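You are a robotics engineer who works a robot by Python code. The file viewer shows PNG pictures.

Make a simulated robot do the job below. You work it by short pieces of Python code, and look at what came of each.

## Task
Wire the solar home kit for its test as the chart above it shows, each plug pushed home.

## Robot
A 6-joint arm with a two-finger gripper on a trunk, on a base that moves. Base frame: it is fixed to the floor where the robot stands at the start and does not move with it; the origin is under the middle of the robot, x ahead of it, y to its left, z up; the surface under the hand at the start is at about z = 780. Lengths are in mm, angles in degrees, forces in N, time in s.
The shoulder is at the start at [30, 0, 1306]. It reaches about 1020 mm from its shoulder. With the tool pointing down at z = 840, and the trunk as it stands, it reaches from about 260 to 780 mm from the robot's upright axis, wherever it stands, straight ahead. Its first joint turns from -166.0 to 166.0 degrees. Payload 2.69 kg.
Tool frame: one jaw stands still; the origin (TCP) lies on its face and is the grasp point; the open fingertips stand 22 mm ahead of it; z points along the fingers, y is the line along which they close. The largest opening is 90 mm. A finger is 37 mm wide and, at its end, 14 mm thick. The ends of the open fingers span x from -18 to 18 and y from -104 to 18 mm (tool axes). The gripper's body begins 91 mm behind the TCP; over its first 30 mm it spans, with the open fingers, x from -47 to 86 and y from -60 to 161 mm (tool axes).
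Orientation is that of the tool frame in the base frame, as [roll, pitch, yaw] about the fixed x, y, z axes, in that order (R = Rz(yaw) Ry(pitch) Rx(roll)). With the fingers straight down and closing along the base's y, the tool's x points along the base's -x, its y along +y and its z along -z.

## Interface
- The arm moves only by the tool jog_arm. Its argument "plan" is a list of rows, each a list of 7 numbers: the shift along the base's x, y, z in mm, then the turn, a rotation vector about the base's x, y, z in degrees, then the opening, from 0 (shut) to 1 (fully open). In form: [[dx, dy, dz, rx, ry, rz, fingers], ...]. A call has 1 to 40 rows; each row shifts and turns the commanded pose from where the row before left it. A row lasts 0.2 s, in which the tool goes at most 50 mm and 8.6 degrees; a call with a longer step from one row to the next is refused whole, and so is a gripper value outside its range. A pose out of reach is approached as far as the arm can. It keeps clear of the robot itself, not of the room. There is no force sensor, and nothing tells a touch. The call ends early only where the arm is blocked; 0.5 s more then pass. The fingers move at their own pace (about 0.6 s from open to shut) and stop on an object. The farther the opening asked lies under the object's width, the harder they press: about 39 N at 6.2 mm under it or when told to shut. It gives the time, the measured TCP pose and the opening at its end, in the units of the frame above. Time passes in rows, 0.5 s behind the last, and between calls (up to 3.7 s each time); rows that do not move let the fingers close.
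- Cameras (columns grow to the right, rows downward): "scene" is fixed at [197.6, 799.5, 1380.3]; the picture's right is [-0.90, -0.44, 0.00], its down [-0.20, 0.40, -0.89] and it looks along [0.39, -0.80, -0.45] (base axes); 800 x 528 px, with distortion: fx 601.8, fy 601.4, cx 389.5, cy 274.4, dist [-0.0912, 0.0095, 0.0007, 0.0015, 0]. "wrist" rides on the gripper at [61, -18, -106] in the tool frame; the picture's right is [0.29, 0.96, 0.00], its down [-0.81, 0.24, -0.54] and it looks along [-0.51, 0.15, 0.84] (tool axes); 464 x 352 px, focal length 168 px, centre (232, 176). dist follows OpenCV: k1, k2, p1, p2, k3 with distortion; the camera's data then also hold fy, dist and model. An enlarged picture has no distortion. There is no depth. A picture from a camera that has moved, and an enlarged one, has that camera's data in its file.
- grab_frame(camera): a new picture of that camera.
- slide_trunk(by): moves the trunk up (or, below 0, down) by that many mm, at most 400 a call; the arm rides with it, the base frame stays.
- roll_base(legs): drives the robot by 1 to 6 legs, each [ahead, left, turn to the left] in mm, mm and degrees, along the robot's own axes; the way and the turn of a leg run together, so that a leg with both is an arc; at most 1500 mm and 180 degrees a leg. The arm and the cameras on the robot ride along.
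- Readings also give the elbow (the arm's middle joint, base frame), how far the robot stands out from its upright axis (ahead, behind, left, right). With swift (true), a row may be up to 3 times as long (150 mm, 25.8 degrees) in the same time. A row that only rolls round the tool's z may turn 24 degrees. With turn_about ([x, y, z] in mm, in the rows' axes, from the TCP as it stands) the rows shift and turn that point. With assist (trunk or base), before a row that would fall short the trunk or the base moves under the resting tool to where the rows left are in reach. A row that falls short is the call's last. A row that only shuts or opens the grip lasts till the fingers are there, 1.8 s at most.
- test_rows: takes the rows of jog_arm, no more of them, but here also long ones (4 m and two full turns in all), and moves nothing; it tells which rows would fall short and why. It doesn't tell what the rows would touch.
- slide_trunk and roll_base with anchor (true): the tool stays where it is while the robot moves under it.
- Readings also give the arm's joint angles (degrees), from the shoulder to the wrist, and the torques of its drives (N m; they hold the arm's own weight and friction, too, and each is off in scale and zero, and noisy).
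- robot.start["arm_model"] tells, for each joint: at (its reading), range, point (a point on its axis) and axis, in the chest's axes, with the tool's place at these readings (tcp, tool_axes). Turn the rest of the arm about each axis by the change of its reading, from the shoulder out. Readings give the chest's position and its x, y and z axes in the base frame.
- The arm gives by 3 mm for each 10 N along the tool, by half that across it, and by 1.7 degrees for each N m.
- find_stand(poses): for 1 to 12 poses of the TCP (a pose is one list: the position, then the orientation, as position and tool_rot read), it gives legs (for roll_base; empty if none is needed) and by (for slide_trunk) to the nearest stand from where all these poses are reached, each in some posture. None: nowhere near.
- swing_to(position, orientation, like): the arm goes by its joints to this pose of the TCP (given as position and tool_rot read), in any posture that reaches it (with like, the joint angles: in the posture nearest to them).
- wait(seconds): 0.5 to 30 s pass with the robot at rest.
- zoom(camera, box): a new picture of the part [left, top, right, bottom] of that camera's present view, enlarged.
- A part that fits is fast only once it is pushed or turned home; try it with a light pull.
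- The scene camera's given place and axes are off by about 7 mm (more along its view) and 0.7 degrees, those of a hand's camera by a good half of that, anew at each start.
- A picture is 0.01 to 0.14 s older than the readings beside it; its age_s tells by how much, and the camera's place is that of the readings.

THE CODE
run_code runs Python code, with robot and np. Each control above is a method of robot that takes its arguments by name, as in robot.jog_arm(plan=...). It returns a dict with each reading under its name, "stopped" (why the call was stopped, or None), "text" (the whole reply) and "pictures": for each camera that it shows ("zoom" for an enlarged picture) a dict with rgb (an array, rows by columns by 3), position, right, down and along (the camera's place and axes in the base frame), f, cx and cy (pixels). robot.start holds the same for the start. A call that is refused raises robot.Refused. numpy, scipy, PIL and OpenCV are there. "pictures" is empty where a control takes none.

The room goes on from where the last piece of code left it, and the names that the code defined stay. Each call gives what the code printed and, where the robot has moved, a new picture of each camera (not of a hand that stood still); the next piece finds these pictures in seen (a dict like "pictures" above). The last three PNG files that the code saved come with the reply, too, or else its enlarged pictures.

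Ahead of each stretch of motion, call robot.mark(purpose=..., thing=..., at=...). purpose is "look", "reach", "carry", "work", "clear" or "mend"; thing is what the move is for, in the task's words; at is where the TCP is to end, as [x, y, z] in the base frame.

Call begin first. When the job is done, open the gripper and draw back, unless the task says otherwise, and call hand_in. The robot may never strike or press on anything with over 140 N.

Request:
begin()

```text
The code runs in /workdir/runs/start0.
time_s: 0.0
position: [364.5, -316.8, 1123.8]
tool_rot: [179.9, 0.0, 179.9]
finger_gap: 90.0
joint angles: [43.4, 26.1, 0.0, 119.8, 0.0, 34.0, -43.5]
joint torques: [1.05, -20.33, 1.08, -6.71, -0.17, 0.08, -0.09]
elbow: [187.2, -145.9, 1651.0]
trunk travel left (down, up): [-374.0, 166.0]
robot x, y, heading: [-3.7, 0.4, 0.2]
stands out: [440.0, 270.0, 270.0, 423.0]
chest position: [1.9, -2.1, 1305.5]
chest axes: [[1.0, 0.0, -0.0021], [0.0, 1.0, 0.0017], [0.0021, -0.0017, 1.0]]
at 0 s; pictures: scene, wrist
```

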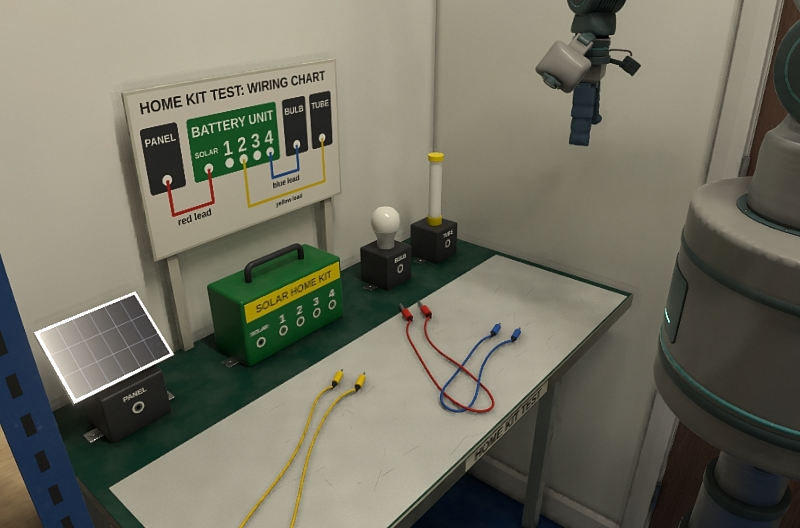

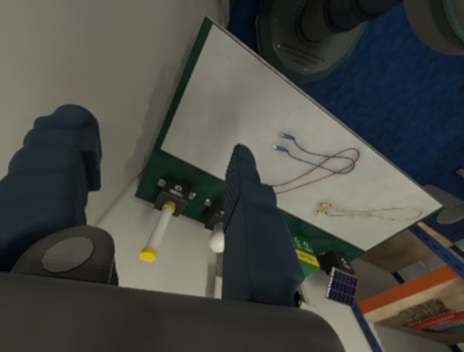

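```python
import numpy as np, cv2
from PIL import Image
print(robot.start.keys())
for k,v in robot.start.items():
    if k!='pictures': print(k, v)
for c,p in robot.start['pictures'].items():
    print(c, {k:(v if k!='rgb' else v.shape) for k,v in p.items()})
z1=robot.zoom(camera='scene', box=[110,50,360,270])
z2=robot.zoom(camera='scene', box=[190,220,370,380])
z3=robot.zoom(camera='scene', box=[370,270,550,430])
print(z1['text'])
print({k:(v if k!='rgb' else v.shape) for k,v in z1['pictures']['zoom'].items()})
```

```text
dict_keys(['stopped', 'text', 'time_s', 'position', 'tool_rot', 'finger_gap', 'joint angles', 'joint torques', 'elbow', 'trunk travel left (down, up)', 'robot x, y, heading', 'stands out', 'chest position', 'chest axes', 'pictures', 'arm_model'])
stopped None
text time_s: 0.0
position: [364.5, -316.8, 1123.8]
tool_rot: [179.9, 0.0, 179.9]
finger_gap: 90.0
joint angles: [43.4, 26.1, 0.0, 119.8, 0.0, 34.0, -43.5]
joint torques: [1.05, -20.33, 1.08, -6.71, -0.17, 0.08, -0.09]
elbow: [187.2, -145.9, 1651.0]
trunk travel left (down, up): [-374.0, 166.0]
robot x, y, heading: [-3.7, 0.4, 0.2]
stands out: [440.0, 270.0, 270.0, 423.0]
chest position: [1.9, -2.1, 1305.5]
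chest axes: [[1.0, 0.0, -0.0021], [0.0, 1.0, 0.0017], [0.0021, -0.0017, 1.0]]
time_s 0.0
position [364.5, -316.8, 1123.8]
tool_rot [179.9, 0.0, 179.9]
finger_gap 90.0
joint angles [43.4, 26.1, 0.0, 119.8, 0.0, 34.0, -43.5]
joint torques [1.05, -20.33, 1.08, -6.71, -0.17, 0.08, -0.09]
elbow [187.2, -145.9, 1651.0]
trunk travel left (down, up) [-374.0, 166.0]
robot x, y, heading [-3.7, 0.4, 0.2]
stands out [440.0, 270.0, 270.0, 423.0]
chest position [1.9, -2.1, 1305.5]
chest axes [[1.0, 0.0, -0.0021], [0.0, 1.0, 0.0017], [0.0021, -0.0017, 1.0]]
arm_model {'at': [43.44, 26.15, 0.0, 119.75, 0.02, 34.02, -43.46], 'range': [[-164.0, 164.0], [-84.0, 118.0], [0.0, 0.0], [2.0, 147.0], [-164.0, 164.0], [-115.0, 115.0], [-172.0, 172.0]], 'point': [[27.6, 1.9, -172.4], [27.2, 2.2, 0.7], [65.9, -34.5, 110.1], [182.0, -144.5, 348.0], [254.7, -213.4, 271.2], [358.8, -311.9, 60.8], [359.1, -312.0, -9.2]], 'axis': [[0.0021, -0.0017, -1.0], [0.6876, 0.7261, 0.0003], [0.0, 0.0, 0.0], [0.6876, 0.7261, 0.0003], [0.4089, -0.3869, -0.8265], [0.6878, 0.7259, 0.0005], [0.0033, -0.0025, -1.0]], 'slides': [False, False, False, False, False, False, False], 'tcp': [359.6, -312.4, -177.2], 'tool_axes': [[-1.0, 0.0, -0.0033], [0.0, 1.0, -0.0025], [0.0033, -0.0025, -1.0]]}
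scene {'position': array([ 197.6,  799.5, 1380.3]), 'right': array([-0.8983, -0.4394,  0.    ]), 'down': array([-0.1967,  0.402 , -0.8943]), 'along': array([ 0.3929, -0.8033, -0.4476]), 'f': 601.8, 'cx': 389.5, 'cy': 274.4, 'fy': 601.4, 'dist': array([-0.0912,  0.0095,  0.0007,  0.0015,  0.    ]), 'model': 'radial', 'age_s': 0.088, 'rgb': (528, 800, 3)}
wrist {'position': array([ 303.6, -335.6, 1229.8]), 'right': array([-2.877e-01,  9.577e-01, -4.000e-04]), 'down': array([0.8081, 0.243 , 0.5366]), 'along': array([ 0.514 ,  0.1541, -0.8438]), 'f': 167.9, 'cx': 232.0, 'cy': 176.0, 'age_s': 0.031, 'rgb': (352, 464, 3)}
2.30 times; it has an f, cx and cy of its own
{'position': array([ 197.6,  799.5, 1380.3]), 'right': array([-0.8983, -0.4394,  0.    ]), 'down': array([-0.1967,  0.402 , -0.8943]), 'along': array([ 0.3929, -0.8033, -0.4476]), 'f': 1381.5, 'cx': 766.9, 'cy': 534.9, 'age_s': 0.088, 'rgb': (525, 800, 3)}
at 0 s; pictures: 002_zoom.png, 003_zoom.png, 004_zoom.png
```

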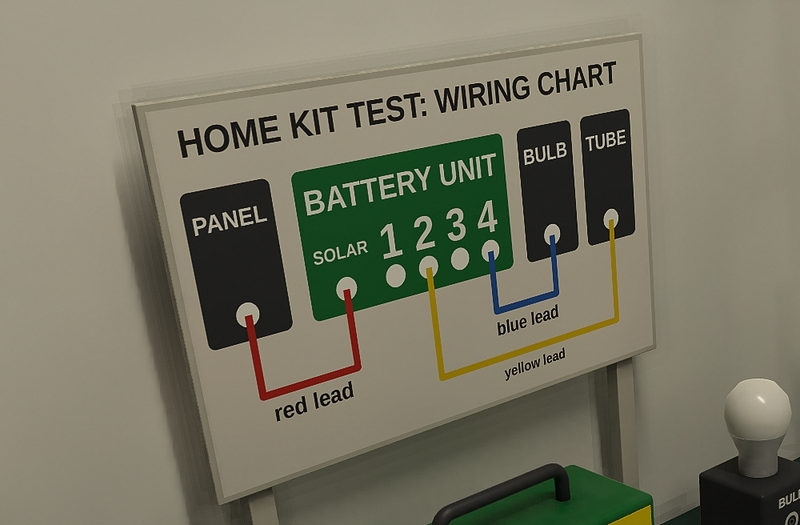

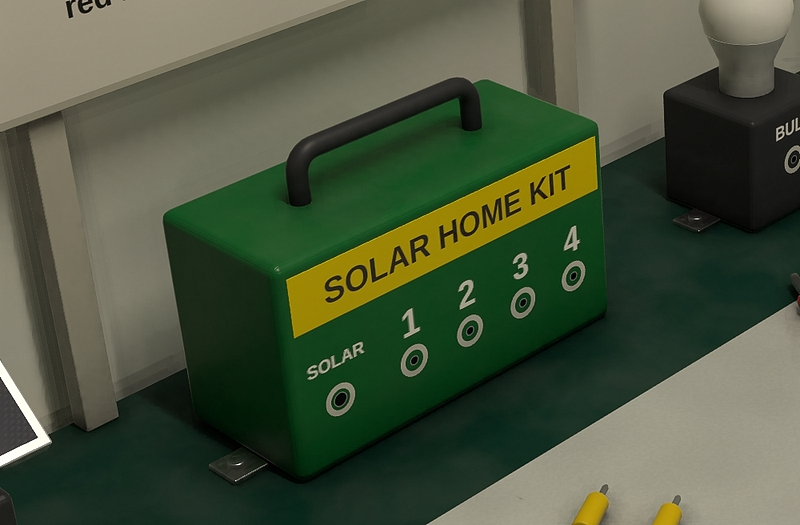

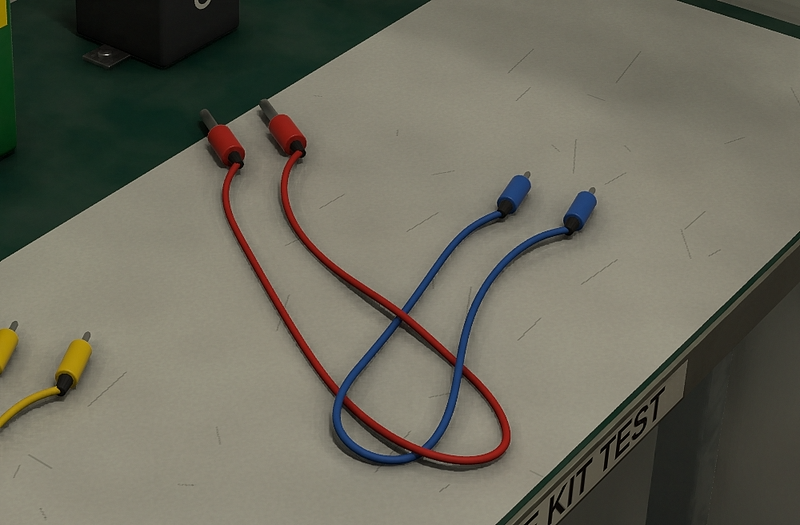

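```python
Z={}
def zoom(name,box,cam='scene'):
    r=robot.zoom(camera=cam, box=box); Z[name]=r['pictures']['zoom']; return Z[name]
zoom('cross',[425,350,515,420]); zoom('red',[385,290,455,335]); zoom('blue',[470,312,540,357]);
```

```text
at 0 s; pictures: 005_zoom.png, 006_zoom.png, 007_zoom.png
```

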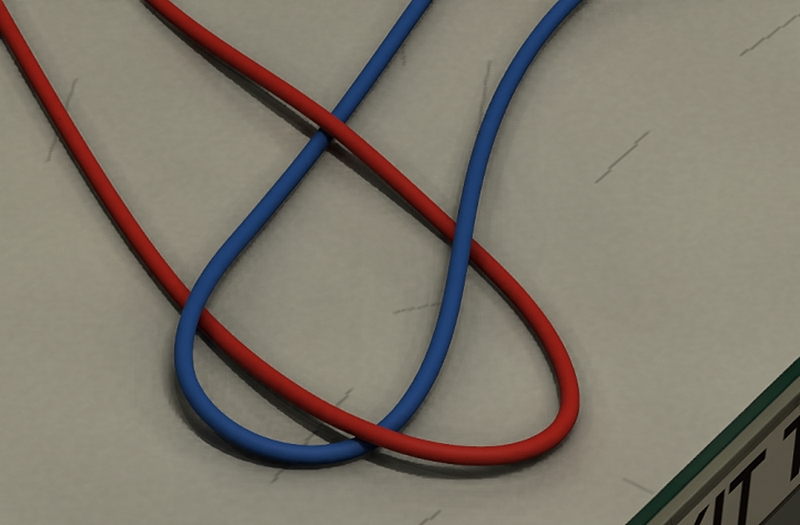

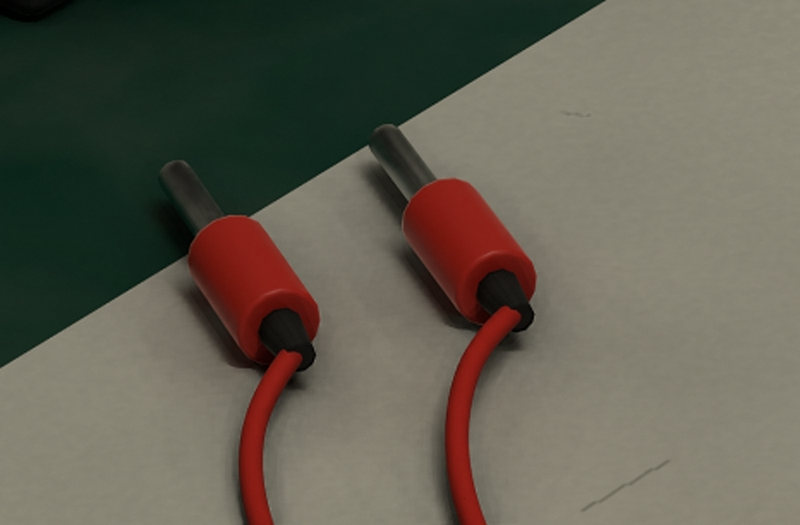

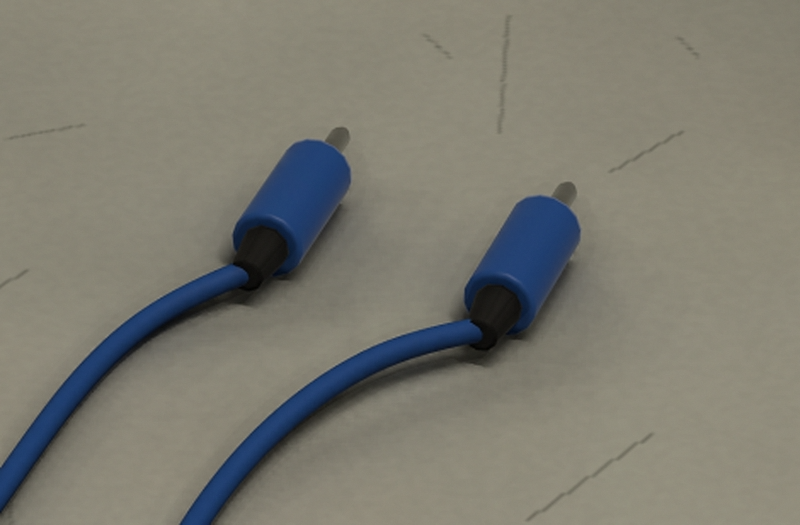

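```python
zoom('yel',[310,360,385,410]); zoom('panel',[70,360,190,450]); zoom('lamps',[350,200,475,300]);
```

```text
at 0 s; pictures: 008_zoom.png, 009_zoom.png, 010_zoom.png
```

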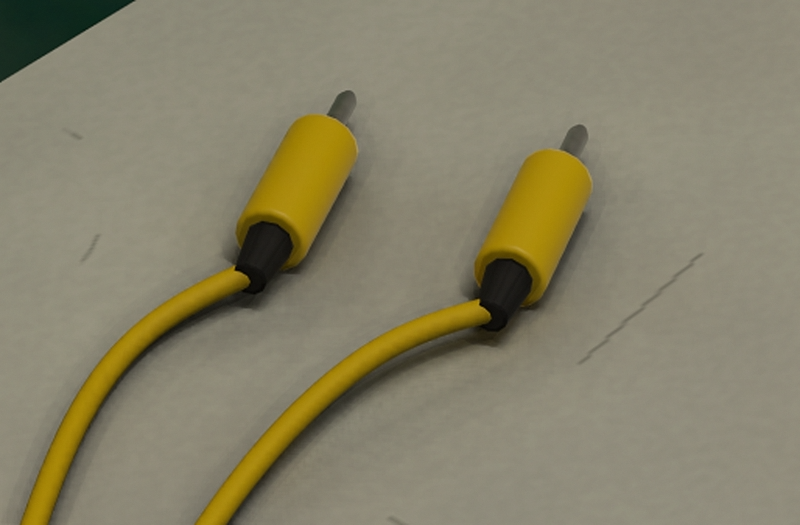

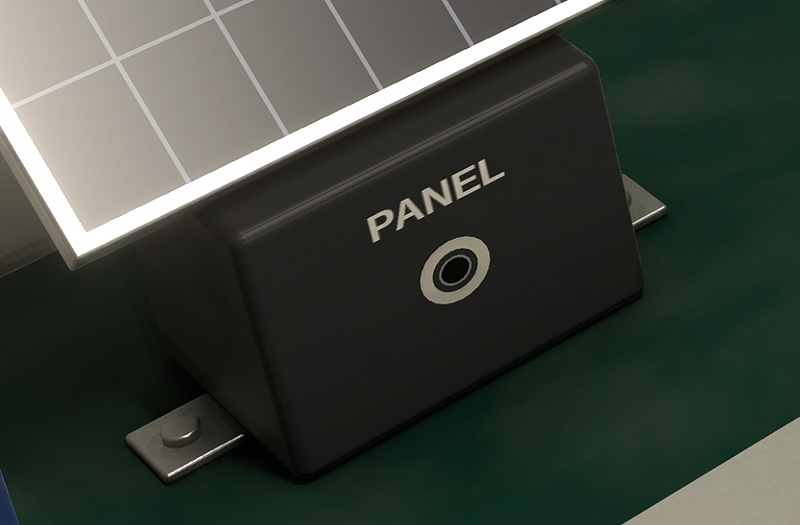

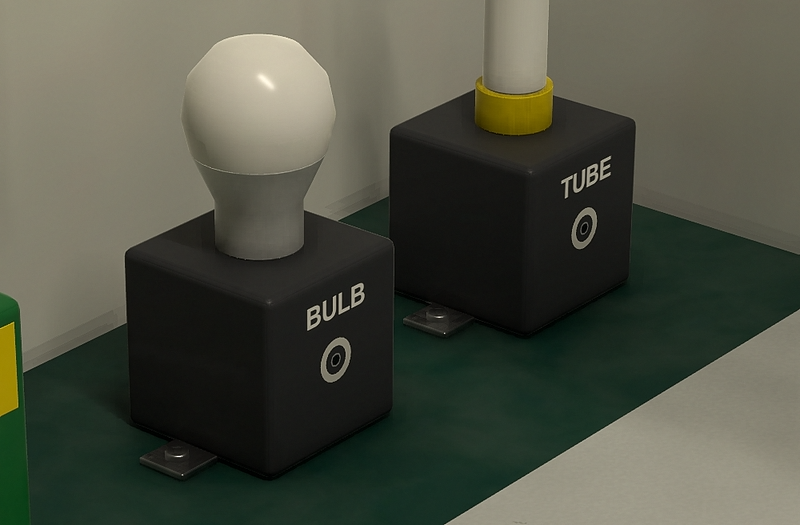

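```python
from scipy.spatial.transform import Rotation as Rot
np.set_printoptions(precision=1, suppress=True, linewidth=160)
S0=robot.start['pictures']['scene']; W0=robot.start['pictures']['wrist']
def ray(p,u,v):
    if 'dist' in p and p.get('dist') is not None:
        K=np.array([[p['f'],0,p['cx']],[0,p.get('fy',p['f']),p['cy']],[0,0,1.]])
        x,y=cv2.undistortPoints(np.array([[[u,v]]],float),K,np.array(p['dist']))[0,0]
    else:
        x=(u-p['cx'])/p['f']; y=(v-p['cy'])/p['f']
    d=x*p['right']+y*p['down']+p['along']
    return np.array(p['position'],float), d/np.linalg.norm(d)
def onz(p,u,v,z):
    o,d=ray(p,u,v); return o+d*(z-o[2])/d[2]
def proj(p,X):
    q=np.array(X,float)-p['position']; c=np.array([q@p['right'],q@p['down'],q@p['along']])
    x,y=c[0]/c[2],c[1]/c[2]
    if 'dist' in p and p.get('dist') is not None:
        k1,k2,p1,p2,k3=p['dist']; r2=x*x+y*y; k=1+k1*r2+k2*r2*r2+k3*r2**3
        x,y=x*k+2*p1*x*y+p2*(r2+2*x*x), y*k+p1*(r2+2*y*y)+2*p2*x*y
    return np.array([p['cx']+p['f']*x,p['cy']+p.get('fy',p['f'])*y])
def tri(obs):
    A=np.zeros((3,3)); b=np.zeros(3)
    R=[ray(*o) for o in obs]
    for o,d in R:
        M=np.eye(3)-np.outer(d,d); A+=M; b+=M@o
    X=np.linalg.solve(A,b)
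    return X,[float(np.linalg.norm(np.cross(X-o,d))) for o,d in R]
for n,(u,v) in dict(tabR=(632,294),matBR=(496,255),matFR=(627,295),matBL=(110,488),front=(400,522),batFL=(251,367),batFR=(343,316)).items():
    print(n,onz(S0,u,v,780))
for n,zn,(u,v) in [('panFL','panel',(298,482)),('panFR','panel',(643,296)),('bulbFL','lamps',(270,479)),('bulbFR','lamps',(393,415)),('tubeFL','lamps',(528,337)),('tubeFR','lamps',(629,284))]:
    print(n,onz(Z[zn],u,v,780))
for n,zn,pts in [('redA','red',[(172,168),(303,358)]),('redB','red',[(383,132),(523,318)]),('blueA','blue',[(341,133),(251,278)]),('blueB','blue',[(568,188),(484,337)]),('yelA','yel',[(347,97),(254,280)]),('yelB','yel',[(578,131),(494,318)])]:
    a,b=[onz(Z[zn],u,v,788) for u,v in pts]
    print(n,a,b,np.linalg.norm(a-b),np.degrees(np.arctan2(*(a-b)[[1,0]])))
for n,(u,v) in dict(tabR=(207,17),tabL=(442,207)).items(): print('wrist',n,onz(W0,u,v,780))
zoom('w1',[240,110,450,260],'wrist');zoom('w2',[130,150,290,280],'wrist')
```

```text
tabR [ 222.3 -420.5  780. ]
matBR [ 541.6 -482.7  780. ]
matFR [ 231.6 -411.   780. ]
matBL [780.  455.6 780. ]
front [413.2 329.5 780. ]
batFL [782.  145.2 780. ]
batFR [726.3 -74.1 780. ]
panFL [845.  393.2 780. ]
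panFR [819.1 299.5 780. ]
bulbFL [ 692.8 -204.6  780. ]
bulbFR [ 671.6 -278.2  780. ]
tubeFL [ 649.2 -373.4  780. ]
tubeFR [ 628.8 -445.7  780. ]
redA [ 639.8 -152.6  788. ] [ 592.8 -103.9  788. ] 67.68628391002832 -46.00438946441769
redB [ 611.7 -180.7  788. ] [ 564.8 -132.1  788. ] 67.58133604161355 -45.99815285584902
blueA [ 438.3 -169.7  788. ] [ 438.3 -119.7  788. ] 50.051986862188286 -89.92945232019295
blueB [ 399.6 -169.3  788. ] [ 399.7 -119.2  788. ] 50.093539751279074 -90.12815097169145
yelA [632.6  90.4 788. ] [621.4 138.4 788. ] 49.29406536217727 -76.82559388021487
yelB [594.7  82.2 788. ] [583.4 130.4 788. ] 49.5246393931048 -76.86006919451565
wrist tabR [ 234.3 -408.3  780. ]
wrist tabL [486.7 507.5 780. ]
at 0 s; pictures: 011_zoom.png, 012_zoom.png
```

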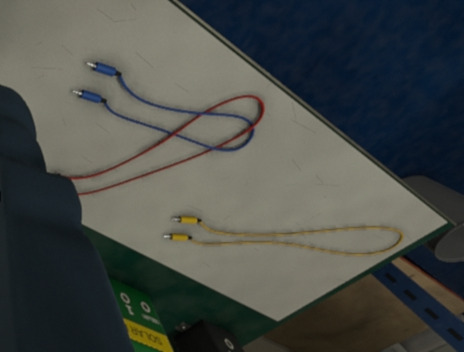

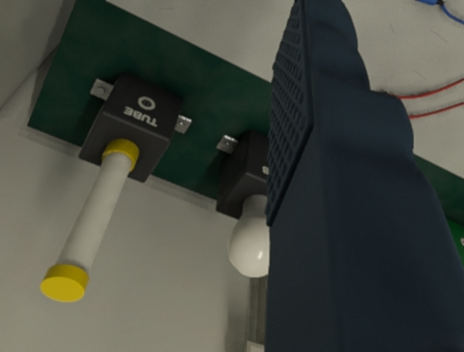

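```python
zoom('grip',[500,0,680,160]); zoom('fing',[545,70,625,155]); zoom('left',[0,250,260,528])
```

```text
at 0 s; pictures: 013_zoom.png, 014_zoom.png, 015_zoom.png
```

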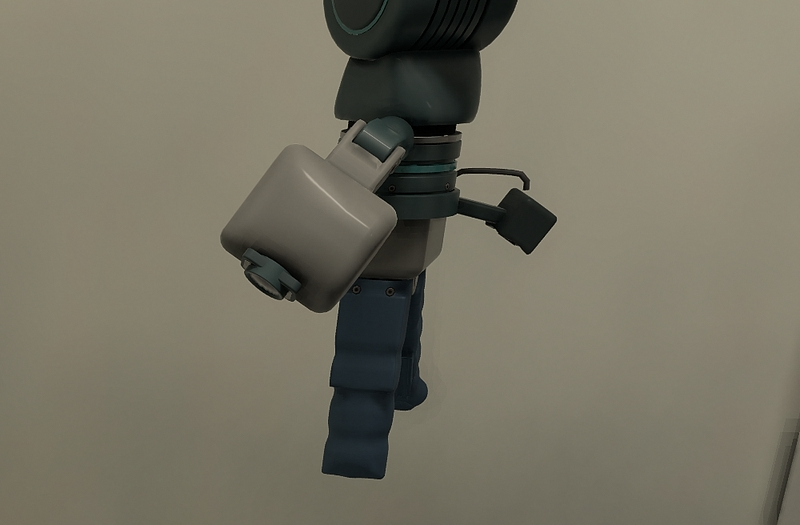

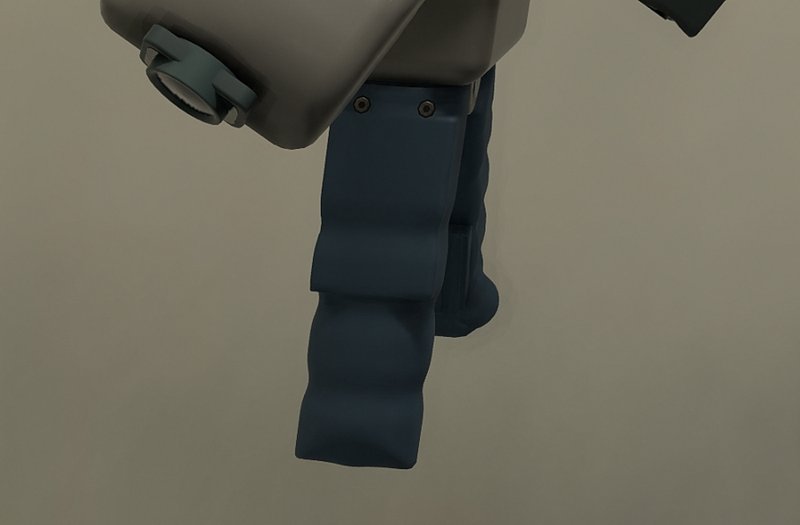

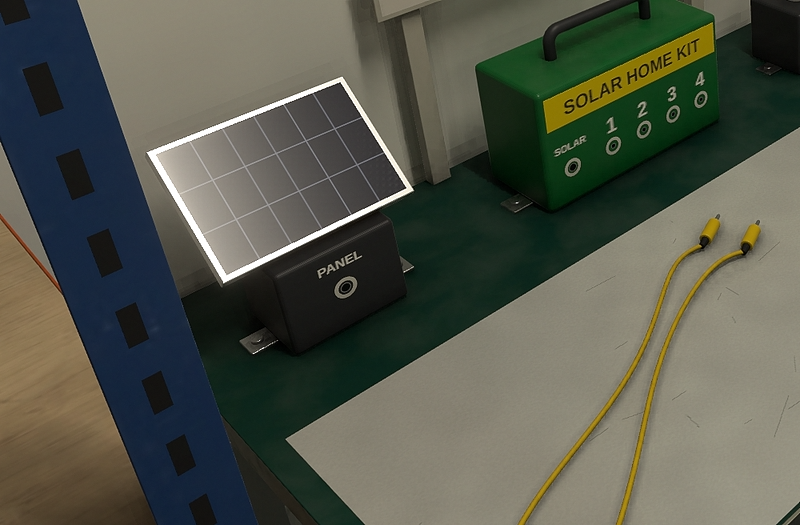

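```python
TH=np.radians(-14.5)
nU=np.array([np.cos(TH),np.sin(TH),0]); nV=np.array([-np.sin(TH),np.cos(TH),0]); nZ=np.array([0,0,1.])
def T(X): X=np.array(X,float); return np.array([X@nU,X@nV,X[2]])
def B(t): return t[0]*nU+t[1]*nV+t[2]*nZ
def projN(p,X):
    q=X-p['position']; c=np.stack([q@p['right'],q@p['down'],q@p['along']],-1)
    x,y=c[...,0]/c[...,2],c[...,1]/c[...,2]
    if p.get('dist') is not None:
        k1,k2,p1,p2,k3=p['dist']; r2=x*x+y*y; k=1+k1*r2+k2*r2*r2+k3*r2**3
        x,y=x*k+2*p1*x*y+p2*(r2+2*x*x), y*k+p1*(r2+2*y*y)+2*p2*x*y
    return p['cx']+p['f']*x,p['cy']+p.get('fy',p['f'])*y
def topview(p,fn,z=783,u0=300,u1=850,v0=-400,v1=700,s=1.1):
    vs=np.arange(v1,v0,-1/s); us=np.arange(u1,u0,-1/s)
    V,U=np.meshgrid(vs,us); X=U[...,None]*nU+V[...,None]*nV+z*nZ
    a,b=projN(p,X)
    im=cv2.remap(p['rgb'],a.astype('f4'),b.astype('f4'),cv2.INTER_CUBIC)
    for v in range(int(np.ceil(v0/100))*100,v1,100):
        c=int((v1-v)*s); cv2.line(im,(c,0),(c,8),(255,255,0),1); cv2.putText(im,str(v),(c-12,20),0,0.4,(255,255,0))
    for u in range(int(np.ceil(u0/100))*100,u1,100):
        r=int((u1-u)*s); cv2.line(im,(0,r),(8,r),(255,255,0),1); cv2.putText(im,str(u),(10,r+4),0,0.4,(255,255,0))
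    Image.fromarray(im).save(fn); return im
topview(S0,'top.png'); topview(W0,'topw.png');
for n,(u,v) in dict(tabR=(632,294),matBR=(496,255),matFR=(627,295),matBL=(110,488),front=(400,522),batFL=(251,367),batFR=(343,316)).items():
    print(n,T(onz(S0,u,v,780)))
for n,zn,(u,v) in [('panFL','panel',(298,482)),('panFR','panel',(643,296)),('bulbFL','lamps',(270,479)),('bulbFR','lamps',(393,415)),('tubeFL','lamps',(528,337)),('tubeFR','lamps',(629,284))]:
    print(n,T(onz(Z[zn],u,v,780)))
```

```text
tabR [ 320.5 -351.4  780. ]
matBR [ 645.3 -331.7  780. ]
matFR [ 327.1 -340.   780. ]
matBL [641.1 636.4 780. ]
front [317.6 422.5 780. ]
batFL [720.8 336.4 780. ]
batFR [721.7 110.2 780. ]
panFL [719.7 592.2 780. ]
panFR [718. 495. 780.]
bulbFL [722.  -24.6 780. ]
bulbFR [ 719.8 -101.2  780. ]
tubeFL [ 722. -199.  780.]
tubeFR [ 720.3 -274.1  780. ]
at 0 s; pictures: top.png, topw.png
```

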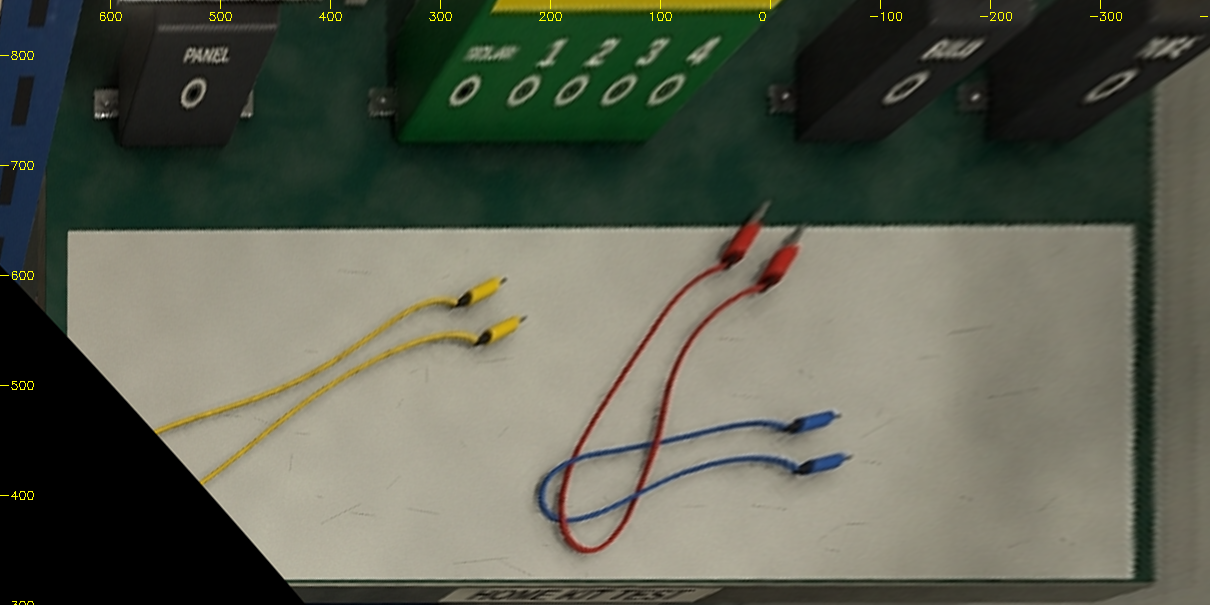

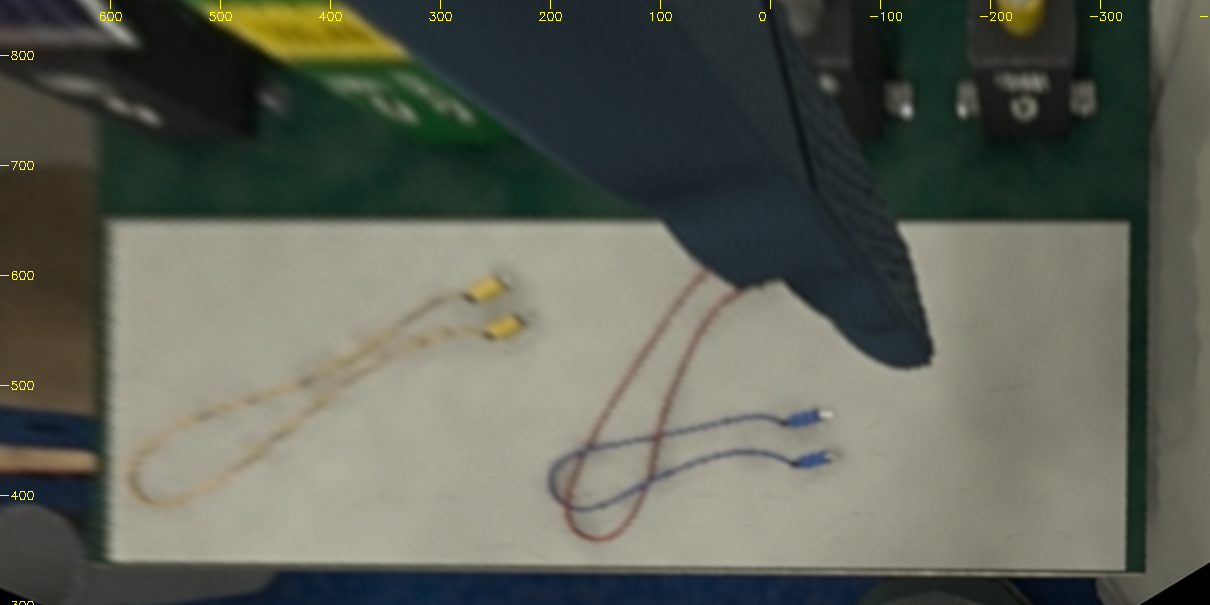

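```python
def onu(p,u,v,U):
    o,d=ray(p,u,v); return T(o+d*(U-o@nU)/(d@nU))
zoom('sockL',[245,300,315,355]); zoom('sockR',[290,285,350,330]);zoom('w3',[300,190,464,352],'wrist')
print('panel',onu(Z['panel'],455,270,720))
print('bulb',onu(Z['lamps'],336,359,720),'tube',onu(Z['lamps'],584,228,720))
print('bulb top',onu(Z['lamps'],259,34,759),'bulb centre',onu(Z['lamps'],259,108,759),'bulb L',onu(Z['lamps'],183,108,759))
print('box top',onu(Z['lamps'],268,301,720),'tube top',onu(S0,436,155,759),onu(S0,436,222,759))
print('bat top',onu(S0,241,305,720),'handle',onu(S0,248,265,770),onu(S0,300,245,770))
for n,(u,v) in dict(S=(261,342),s1=(283,330),s2=(300,322),s3=(316,313),s4=(332,305)).items(): print(n,onu(S0,u,v,720))
```

```text
panel [720.  541.7 817. ]
bulb [720.  -63.4 820.1] tube [ 720.  -235.4  820.8]
bulb top [759.  -61.3 950.9] bulb centre [759.  -61.2 919.8] bulb L [759.  -16.3 933.1]
box top [720.  -21.2 860.9] tube top [ 759.  -231.2 1024.2] [ 759.  -240.1  862.6]
bat top [720.  340.7 904.3] handle [770.  283.6 939.4] [770.  165.6 936.8]
S [720.  310.3 818.5]
s1 [720.  260.9 819.4]
s2 [720.  221.  817.6]
s3 [720.  181.2 818.9]
s4 [720.  139.8 818.1]
at 0 s; pictures: 016_zoom.png, 017_zoom.png, 018_zoom.png
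```

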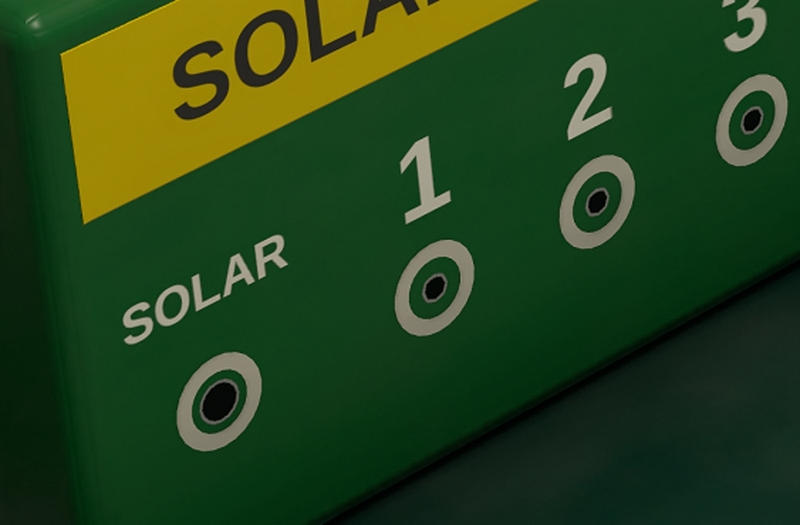

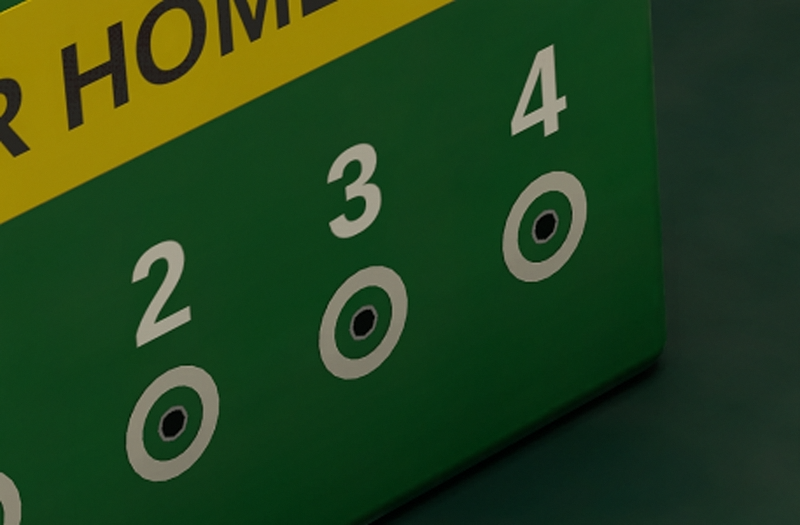

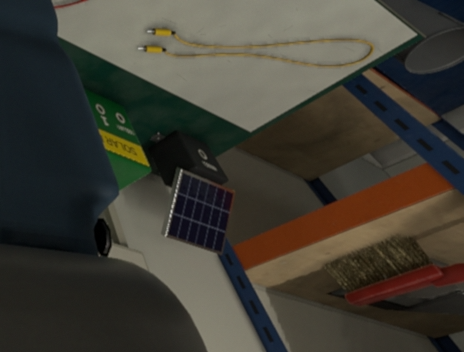

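```python
def vline(o1,o2):
    a,da=ray(*o1); b,db=ray(*o2)
    s=np.linalg.solve(np.array([da[:2],-db[:2]]).T,b[:2]-a[:2]); return T(a+s[0]*da),T(b+s[1]*db)
print('near post',vline((S0,0,255),(Z['w3'],464,178)), vline((S0,75,528),(Z['w3'],360,75)),vline((S0,30,528),(Z['w3'],345,85)))
for w in [(237,190),(180,169),(162,235),(222,254)]:
    for s in [(76,402),(173,353),(137,291),(35,332)]:
        X,r=tri([(S0,*s),(Z['w3'],*w)])
        if r[0]<12: print(w,s,T(X),np.round(r,1))
def onv(p,u,v,V):
    o,d=ray(p,u,v); return T(o+d*(V-o@nV)/(d@nV))
for V in (680,720,760): print(V,'far post',onv(Z['w3'],228,245,V),onv(Z['w3'],280,350,V),'beam',onv(Z['w3'],235,250,V),onv(Z['w3'],425,165,V),onv(Z['w3'],245,270,V))
# gripper in tool frame
def Rm(rpy): return Rot.from_euler('xyz',rpy,degrees=True).as_matrix()
P0=np.array(robot.start['position']); R0=Rm(robot.start['tool_rot'])
def ontool_y(p,u,v,y,P=P0,R=R0):
    o,d=ray(p,u,v); o=R.T@(o-P); d=R.T@d; return o+d*(y-o[1])/d[1]
for n,(u,v,y) in dict(tipL=(296,458,10),tipR=(416,468,10)).items(): print(n,ontool_y(Z['fing'],u,v,y))
for n,(u,v,y) in dict(boxL=(221,240,140),boxB=(322,311,110),boxR=(397,217,100),boxT=(295,146,140),ringL=(340,137,0),ringR=(462,137,0),wrL=(335,110,0),wrR=(481,100,0),w2L=(323,10,0),w2R=(517,5,0),cam=(556,220,-18),camB=(530,253,-18),bodyR=(443,240,0)).items(): print(n,ontool_y(Z['grip'],u,v,y))
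```

```text
near post (array([ 465.4,  715.7, 1201.3]), array([465.4, 715.7, 926.3])) (array([450.3, 731.8, 935.6]), array([450.3, 731.8, 726.3])) (array([485.2, 761.1, 932.1]), array([485.2, 761.1, 713.4]))
(237, 190) (76, 402) [743.1 615.8 855. ] [2.8 2.8]
(237, 190) (173, 353) [686.2 488.8 905. ] [3.6 3.6]
(180, 169) (76, 402) [823.2 591.6 790.5] [10.2 10.2]
(180, 169) (173, 353) [748.3 456.5 855.4] [2. 2.]
(162, 235) (137, 291) [836.6 454.1 933.4] [1.8 1.8]
(162, 235) (35, 332) [929.3 593.4 878.5] [6.4 6.4]
(222, 254) (137, 291) [764.4 486.4 974.8] [1.3 1.3]
(222, 254) (35, 332) [834.8 617.2 932.9] [2.3 2.3]
680 far post [845.8 680.  900.1] [ 851.4  680.  1051.7] beam [837.4 680.  911.4] [485. 680. 907.] [838.7 680.  943.8]
720 far post [865.9 720.  885.9] [ 871.8  720.  1044.1] beam [857.2 720.  897.6] [489.6 720.  893.1] [858.6 720.  931.5]
760 far post [886.  760.  871.7] [ 892.1  760.  1036.4] beam [877.  760.  883.9] [494.2 760.  879.2] [878.4 760.  919.2]
tipL [-11.7  10.   15.3]
tipR [23.7 10.  14.4]
boxL [ -55.5  140.  -127.7]
boxB [ -6.5 110.  -92.2]
boxR [  22.4  100.  -138.5]
boxT [ -24.3  140.  -173.1]
ringL [ -28.2    0.  -166.9]
ringR [  35.5    0.  -169.2]
wrL [ -32.8    0.  -180.5]
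wrR [  42.1    0.  -187.7]
w2L [ -45.8    0.  -229.9]
w2R [  52.3    0.  -233.3]
cam [  88.5  -18.  -128. ]
camB [  78.3  -18.  -110.2]
bodyR [  34.     0.  -116.6]
at 0 s; pictures: none, as the robot has not moved
```

```python
def Rtool(phi,alpha=8,rho=0):
    """phi: pin direction in table frame (deg), alpha: lean back, rho: lean of the top to the right of the pin"""
    a=np.radians(phi)+TH; p=np.array([np.cos(a),np.sin(a),0]); al=np.radians(alpha)
    z=np.sin(al)*p-np.cos(al)*nZ; x=-(np.cos(al)*p+np.sin(al)*nZ); y=np.cross(z,x)
    return Rot.from_rotvec(p*np.radians(rho)).as_matrix()@np.stack([x,y,z],1)
def rpy(R): return Rot.from_matrix(R).as_euler('xyz',degrees=True)
def pose(t,R): return [float(x) for x in list(B(np.array(t,float)))+list(rpy(R))]
print(T(Rtool(0,8,20)[:,2]))
poses=[pose((705,545,835),Rtool(0,8,22)),pose((705,318,835),Rtool(0)),pose((705,229,835),Rtool(0)),pose((705,148,835),Rtool(0)),pose((705,-55,835),Rtool(0)),pose((705,-228,835),Rtool(0,8,15)),
 pose((592,262,803),Rtool(-62,8,10)),pose((556,243,803),Rtool(-62)),pose((476,-38,803),Rtool(-75)),pose((436,-45,803),Rtool(-75)),pose((635,32,803),Rtool(-31)),pose((612,-3,803),Rtool(-31))]
r=robot.find_stand(poses=poses); print(r['text'])
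for p in poses: print(np.round(p), robot.find_stand(poses=[p])['text'].replace('\n',' | '))
```

```text
[ 0.1  0.3 -0.9]
legs: [[225.0, 75.0, 0.0]]
by: 0.0
[819. 351. 835. 158.   7. 162.] legs: [[225.0, 75.0, 0.0]] | by: 0.0
[ 762.  131.  835. -180.    8.  166.] legs: [[150.0, 0.0, 0.0]] | by: 0.0
[ 740.   45.  835. -180.    8.  166.] legs: [[75.0, 0.0, 0.0]] | by: -100.0
[ 720.  -33.  835. -180.    8.  166.] legs: [[75.0, 0.0, 0.0]] | by: 0.0
[ 669. -230.  835. -180.    8.  166.] legs: [[75.0, 0.0, 0.0]] | by: 0.0
[ 625. -397.  835.  165.    8.  163.] legs: [[75.0, -75.0, 0.0]] | by: -100.0
[639. 105. 803. 170.   8. 102.] legs: [] | by: -100.0
[599.  96. 803. 180.   8. 104.] legs: [] | by: -100.0
[ 451. -156.  803.  180.    8.   90.] legs: [] | by: 0.0
[ 411. -153.  803.  180.    8.   90.] legs: [] | by: 0.0
[ 623. -128.  803. -180.    8.  134.] legs: [] | by: -100.0
[ 592. -156.  803. -180.    8.  134.] legs: [] | by: 0.0
at 0 s; pictures: scene, wrist
```

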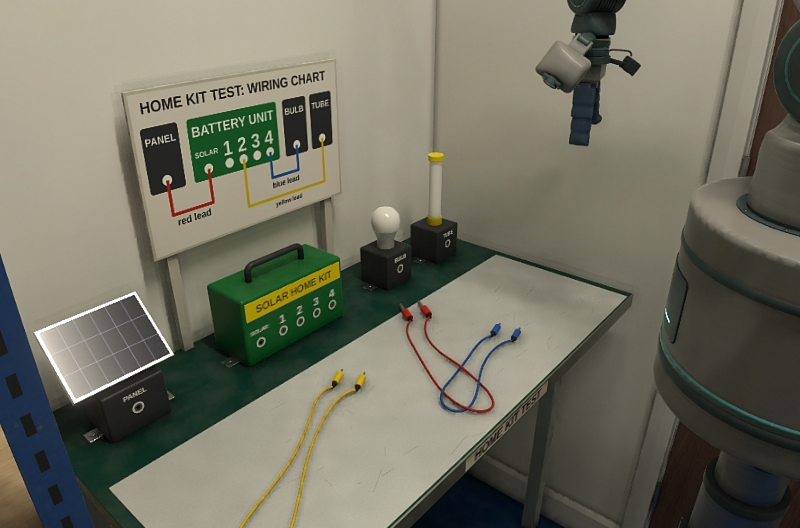

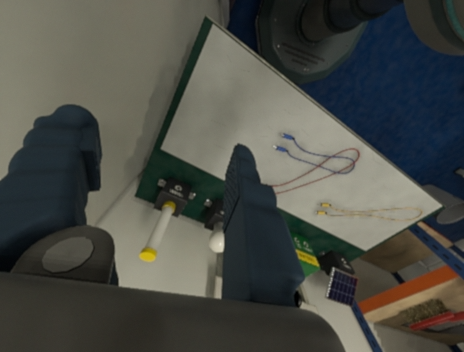

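```python
def circ(c,ax,r,n=48):
    ax=ax/np.linalg.norm(ax); a=np.cross(ax,nZ); 
    if np.linalg.norm(a)<1e-3: a=np.cross(ax,[1,0,0])
    a/=np.linalg.norm(a); b=np.cross(ax,a); t=np.linspace(0,2*np.pi,n)
    return c+r*(np.cos(t)[:,None]*a+np.sin(t)[:,None]*b)
def drawpts(im,p,X,col,s=1):
    a,b=projN(p,np.array(X)); pts=(np.stack([(a+.5)*s-.5,(b+.5)*s-.5],-1)*16).astype(np.int32)
    cv2.polylines(im,[pts],False,col,1,cv2.LINE_AA,4)
def drawplug(im,p,front,ax,r,L,pr,pl,col=(0,255,255),s=1,boot=10):
    for d,rr in [(0,r),(-L,r),(pl-pr,pr),(-L-boot,2.5)]: drawpts(im,p,circ(front+ax*d,ax,rr),col,s)
    drawpts(im,p,[front+ax*pl,front-ax*(L+boot)],(255,0,255),s)
from scipy.optimize import least_squares
def cyl_fit(p,side_pts,z0=780):
    # silhouette points (left side..., right side...) -> centre line + radius, lying on table
    def res(q):
        c=np.array([q[0],q[1],z0+q[3]]); ax=np.array([np.cos(q[2]),np.sin(q[2]),0]); out=[]
        for (u,v),sg in side_pts:
            o,d=ray(p,u,v); n=np.cross(d,ax); n/=np.linalg.norm(n); out.append((c-o)@n*sg-q[3])
        return out
    return res
p=Z['yel']
for nm,zn,a,b in [('yel','yel',(265,172),(334,208)),('blue','blue',(262,186),(326,226)),('red','red',(213,308),(289,262))]:
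    p=Z[zn]; X=onz(p,*a,788); print(nm,'diam',np.linalg.norm(np.array(a)-b)/p['f']*((X-p['position'])@p['along']))
ims=[]
for zn,tip,bk,r,L,pr,pl in [('yel',(347,97),(254,280),7.5,28,2,14),('red',(172,168),(303,358),9,32,3.5,25)]:
    p=Z[zn]; im=p['rgb'].copy(); a=onz(p,*tip,780+r); b=onz(p,*bk,780+r); ax=(a-b)/np.linalg.norm(a-b)
    drawplug(im,p,a-ax*(pl-pr),ax,r,L,pr,pl); ims.append(im[60:400,130:420])
Image.fromarray(np.hstack(ims)).resize((1160,680),Image.BICUBIC).save('o.png')
```

```text
yel diam 12.347881693310772
blue diam 12.463963325366533
red diam 15.005449516350742
at 0 s; pictures: o.png
```

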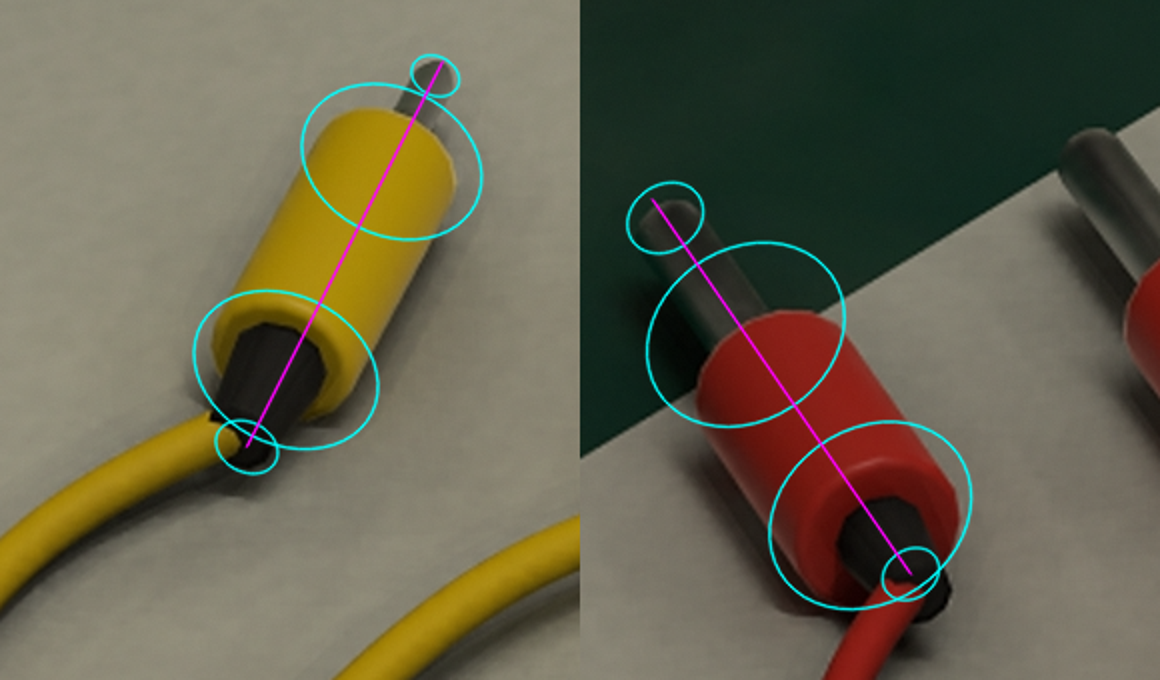

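```python
from scipy.spatial.transform import Slerp
from scipy.interpolate import PchipInterpolator
LOG=[]; ST={}
def upd(r):
    ST['P']=np.array(r['position'],float); ST['R']=Rm(r['tool_rot']); ST['gap']=r['finger_gap']; ST['r']=r
    LOG.append(r); return r
def show(r=None):
    r=r or ST['r']
    print('stop',r['stopped'],'| t',r['time_s'],'| T',np.round(T(r['position']),2).tolist(),'rot',r['tool_rot'],'gap',r['finger_gap'],'| q',r['joint angles'],'| tq',r['joint torques'],'| chest',r['chest position'])
CMD={'P':P0.copy(),'R':R0.copy(),'g':1.0}
def rows_for(wps,vmax=40,wmax=7.5,nmin=2):
    """wps: list of (P base, R, g); smooth path from the commanded pose"""
    Ps=[CMD['P']]+[np.array(w[0],float) for w in wps]; Rs=[CMD['R']]+[w[1] for w in wps]; gs=[CMD['g']]+[w[2] for w in wps]
    d=[max(np.linalg.norm(Ps[i+1]-Ps[i])/vmax,np.degrees(Rot.from_matrix(Rs[i+1]@Rs[i].T).magnitude())/wmax,1e-3) for i in range(len(wps))]
    s=np.r_[0,np.cumsum(d)]; fp=PchipInterpolator(s,np.array(Ps)); fr=Slerp(s,Rot.from_matrix(np.array(Rs)))
    n=max(nmin,int(np.ceil(s[-1]))+ (2 if s[-1]>2 else 0))
    while True:
        w=np.ones(n)
        if n>=5: w[0]=w[-1]=0.35; w[1]=w[-2]=0.75
        elif n>=3: w[0]=w[-1]=0.6
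        t=np.clip(np.r_[0,np.cumsum(w)]/w.sum()*s[-1],0,s[-1]); P=fp(t); R=fr(t); g=np.interp(t,s,gs)
        rows=[[float(x) for x in list(P[i+1]-P[i])+list(np.degrees((R[i+1]*R[i].inv()).as_rotvec()))+[g[i+1]]] for i in range(n)]
        if max(np.linalg.norm(r[:3]) for r in rows)<49 and max(np.linalg.norm(r[3:6]) for r in rows)<8.4: return rows
        n+=1
def run(rows):
    r=robot.jog_arm(plan=rows)
    for w in rows:
        CMD['P']=CMD['P']+np.array(w[:3]); CMD['R']=Rot.from_rotvec(np.radians(w[3:6])).as_matrix()@CMD['R']; CMD['g']=w[6]
    upd(r); show(r)
    print('   meas-cmd (table)',np.round(T(ST['P']-CMD['P']),2).tolist(),'rot',np.round(T(np.degrees(Rot.from_matrix(ST['R']@CMD['R'].T).as_rotvec())),2).tolist())
    return r
def go(wps,**k): return run(rows_for(wps,**k))
def sync(): CMD['P']=ST['P'].copy(); CMD['R']=ST['R'].copy()
VIEWS={}
def snap(name,boxes=(),scene_boxes=()):
    r=robot.grab_frame(camera='wrist'); p=r['pictures']['wrist']
    P=np.array(r['position'],float) if 'position' in r else ST['P']; R=Rm(r['tool_rot']) if 'tool_rot' in r else ST['R']
    p['P']=P; p['R']=R; VIEWS[name]=p
    for i,b in enumerate(boxes):
        q=robot.zoom(camera='wrist',box=[int(x) for x in b])['pictures']['zoom']; q['P']=P; q['R']=R; VIEWS[f'{name}_{i}']=q
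    for i,b in enumerate(scene_boxes):
        Z[f'{name}_{i}']=robot.zoom(camera='scene',box=[int(x) for x in b])['pictures']['zoom']
    return p
for k in ('w1','w2','w3'): Z[k]['P']=P0; Z[k]['R']=R0; VIEWS[k]=Z[k]
W0['P']=P0; W0['R']=R0; VIEWS['w0']=W0
tgt=B(np.array([565,262,925.]))
robot.mark(purpose='reach',thing='yellow lead, plug for socket 2',at=[float(x) for x in B(np.array([590,262,803.]))])
show(upd(robot.roll_base(legs=[[50,70,0]]))); print(ST['r']['robot x, y, heading'])
show(upd(robot.slide_trunk(by=-140))); sync()
rows=rows_for([(tgt,Rtool(-56,4,0),22/90)])
print(len(rows), robot.test_rows(plan=rows)['text'])
```

```text
stop None | t 1.7 | T [462.16, -134.36, 1124.6] rot [179.9, 0.0, 179.8] gap 90.0 | q [43.5, 26.2, 0.0, 119.7, 0.0, 34.1, -43.5] | tq [0.51, -20.14, 0.89, -6.18, -0.11, 0.06, -0.04] | chest [53.4, 68.0, 1304.1]
[53.0, 67.5, 0.0]
stop None | t 4.0 | T [462.58, -135.18, 984.4] rot [179.9, 0.0, 179.8] gap 90.0 | q [43.5, 26.3, 0.0, 119.6, 0.0, 34.1, -43.6] | tq [0.82, -20.42, 0.84, -6.92, -0.14, -0.07, -0.04] | chest [52.1, 68.6, 1165.5]
13 every row is in reach
at 4 s; pictures: scene, wrist
```

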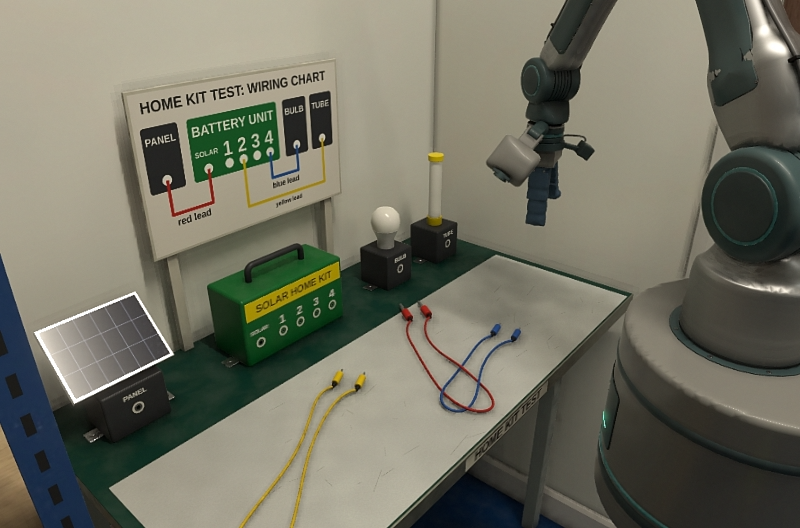

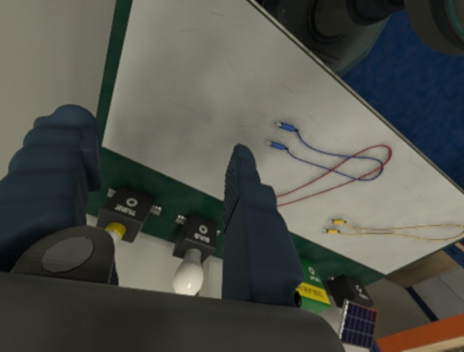

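```python
snap('a',boxes=[[100,180,230,280],[250,100,360,180],[290,205,400,320]],scene_boxes=[[470,100,620,240]])
print(robot.grab_frame(camera='wrist').keys())
r=run(rows)
```

```text
dict_keys(['stopped', 'text', 'taken', 'pictures'])
stop None | t 8.1 | T [563.57, 261.54, 930.1] rot [-179.8, 4.1, 109.6] gap 21.7 | q [-6.4, 38.9, 0.0, 107.3, -7.2, 33.1, 82.8] | tq [0.97, -25.2, 0.71, -7.44, -0.11, -0.05, -0.06] | chest [54.9, 72.0, 1166.7]
   meas-cmd (table) [-1.43, -0.46, 5.1] rot [-0.19, 0.11, 0.09]
at 8 s; pictures: scene, wrist, 039_zoom.png, 040_zoom.png, 041_zoom.png
```

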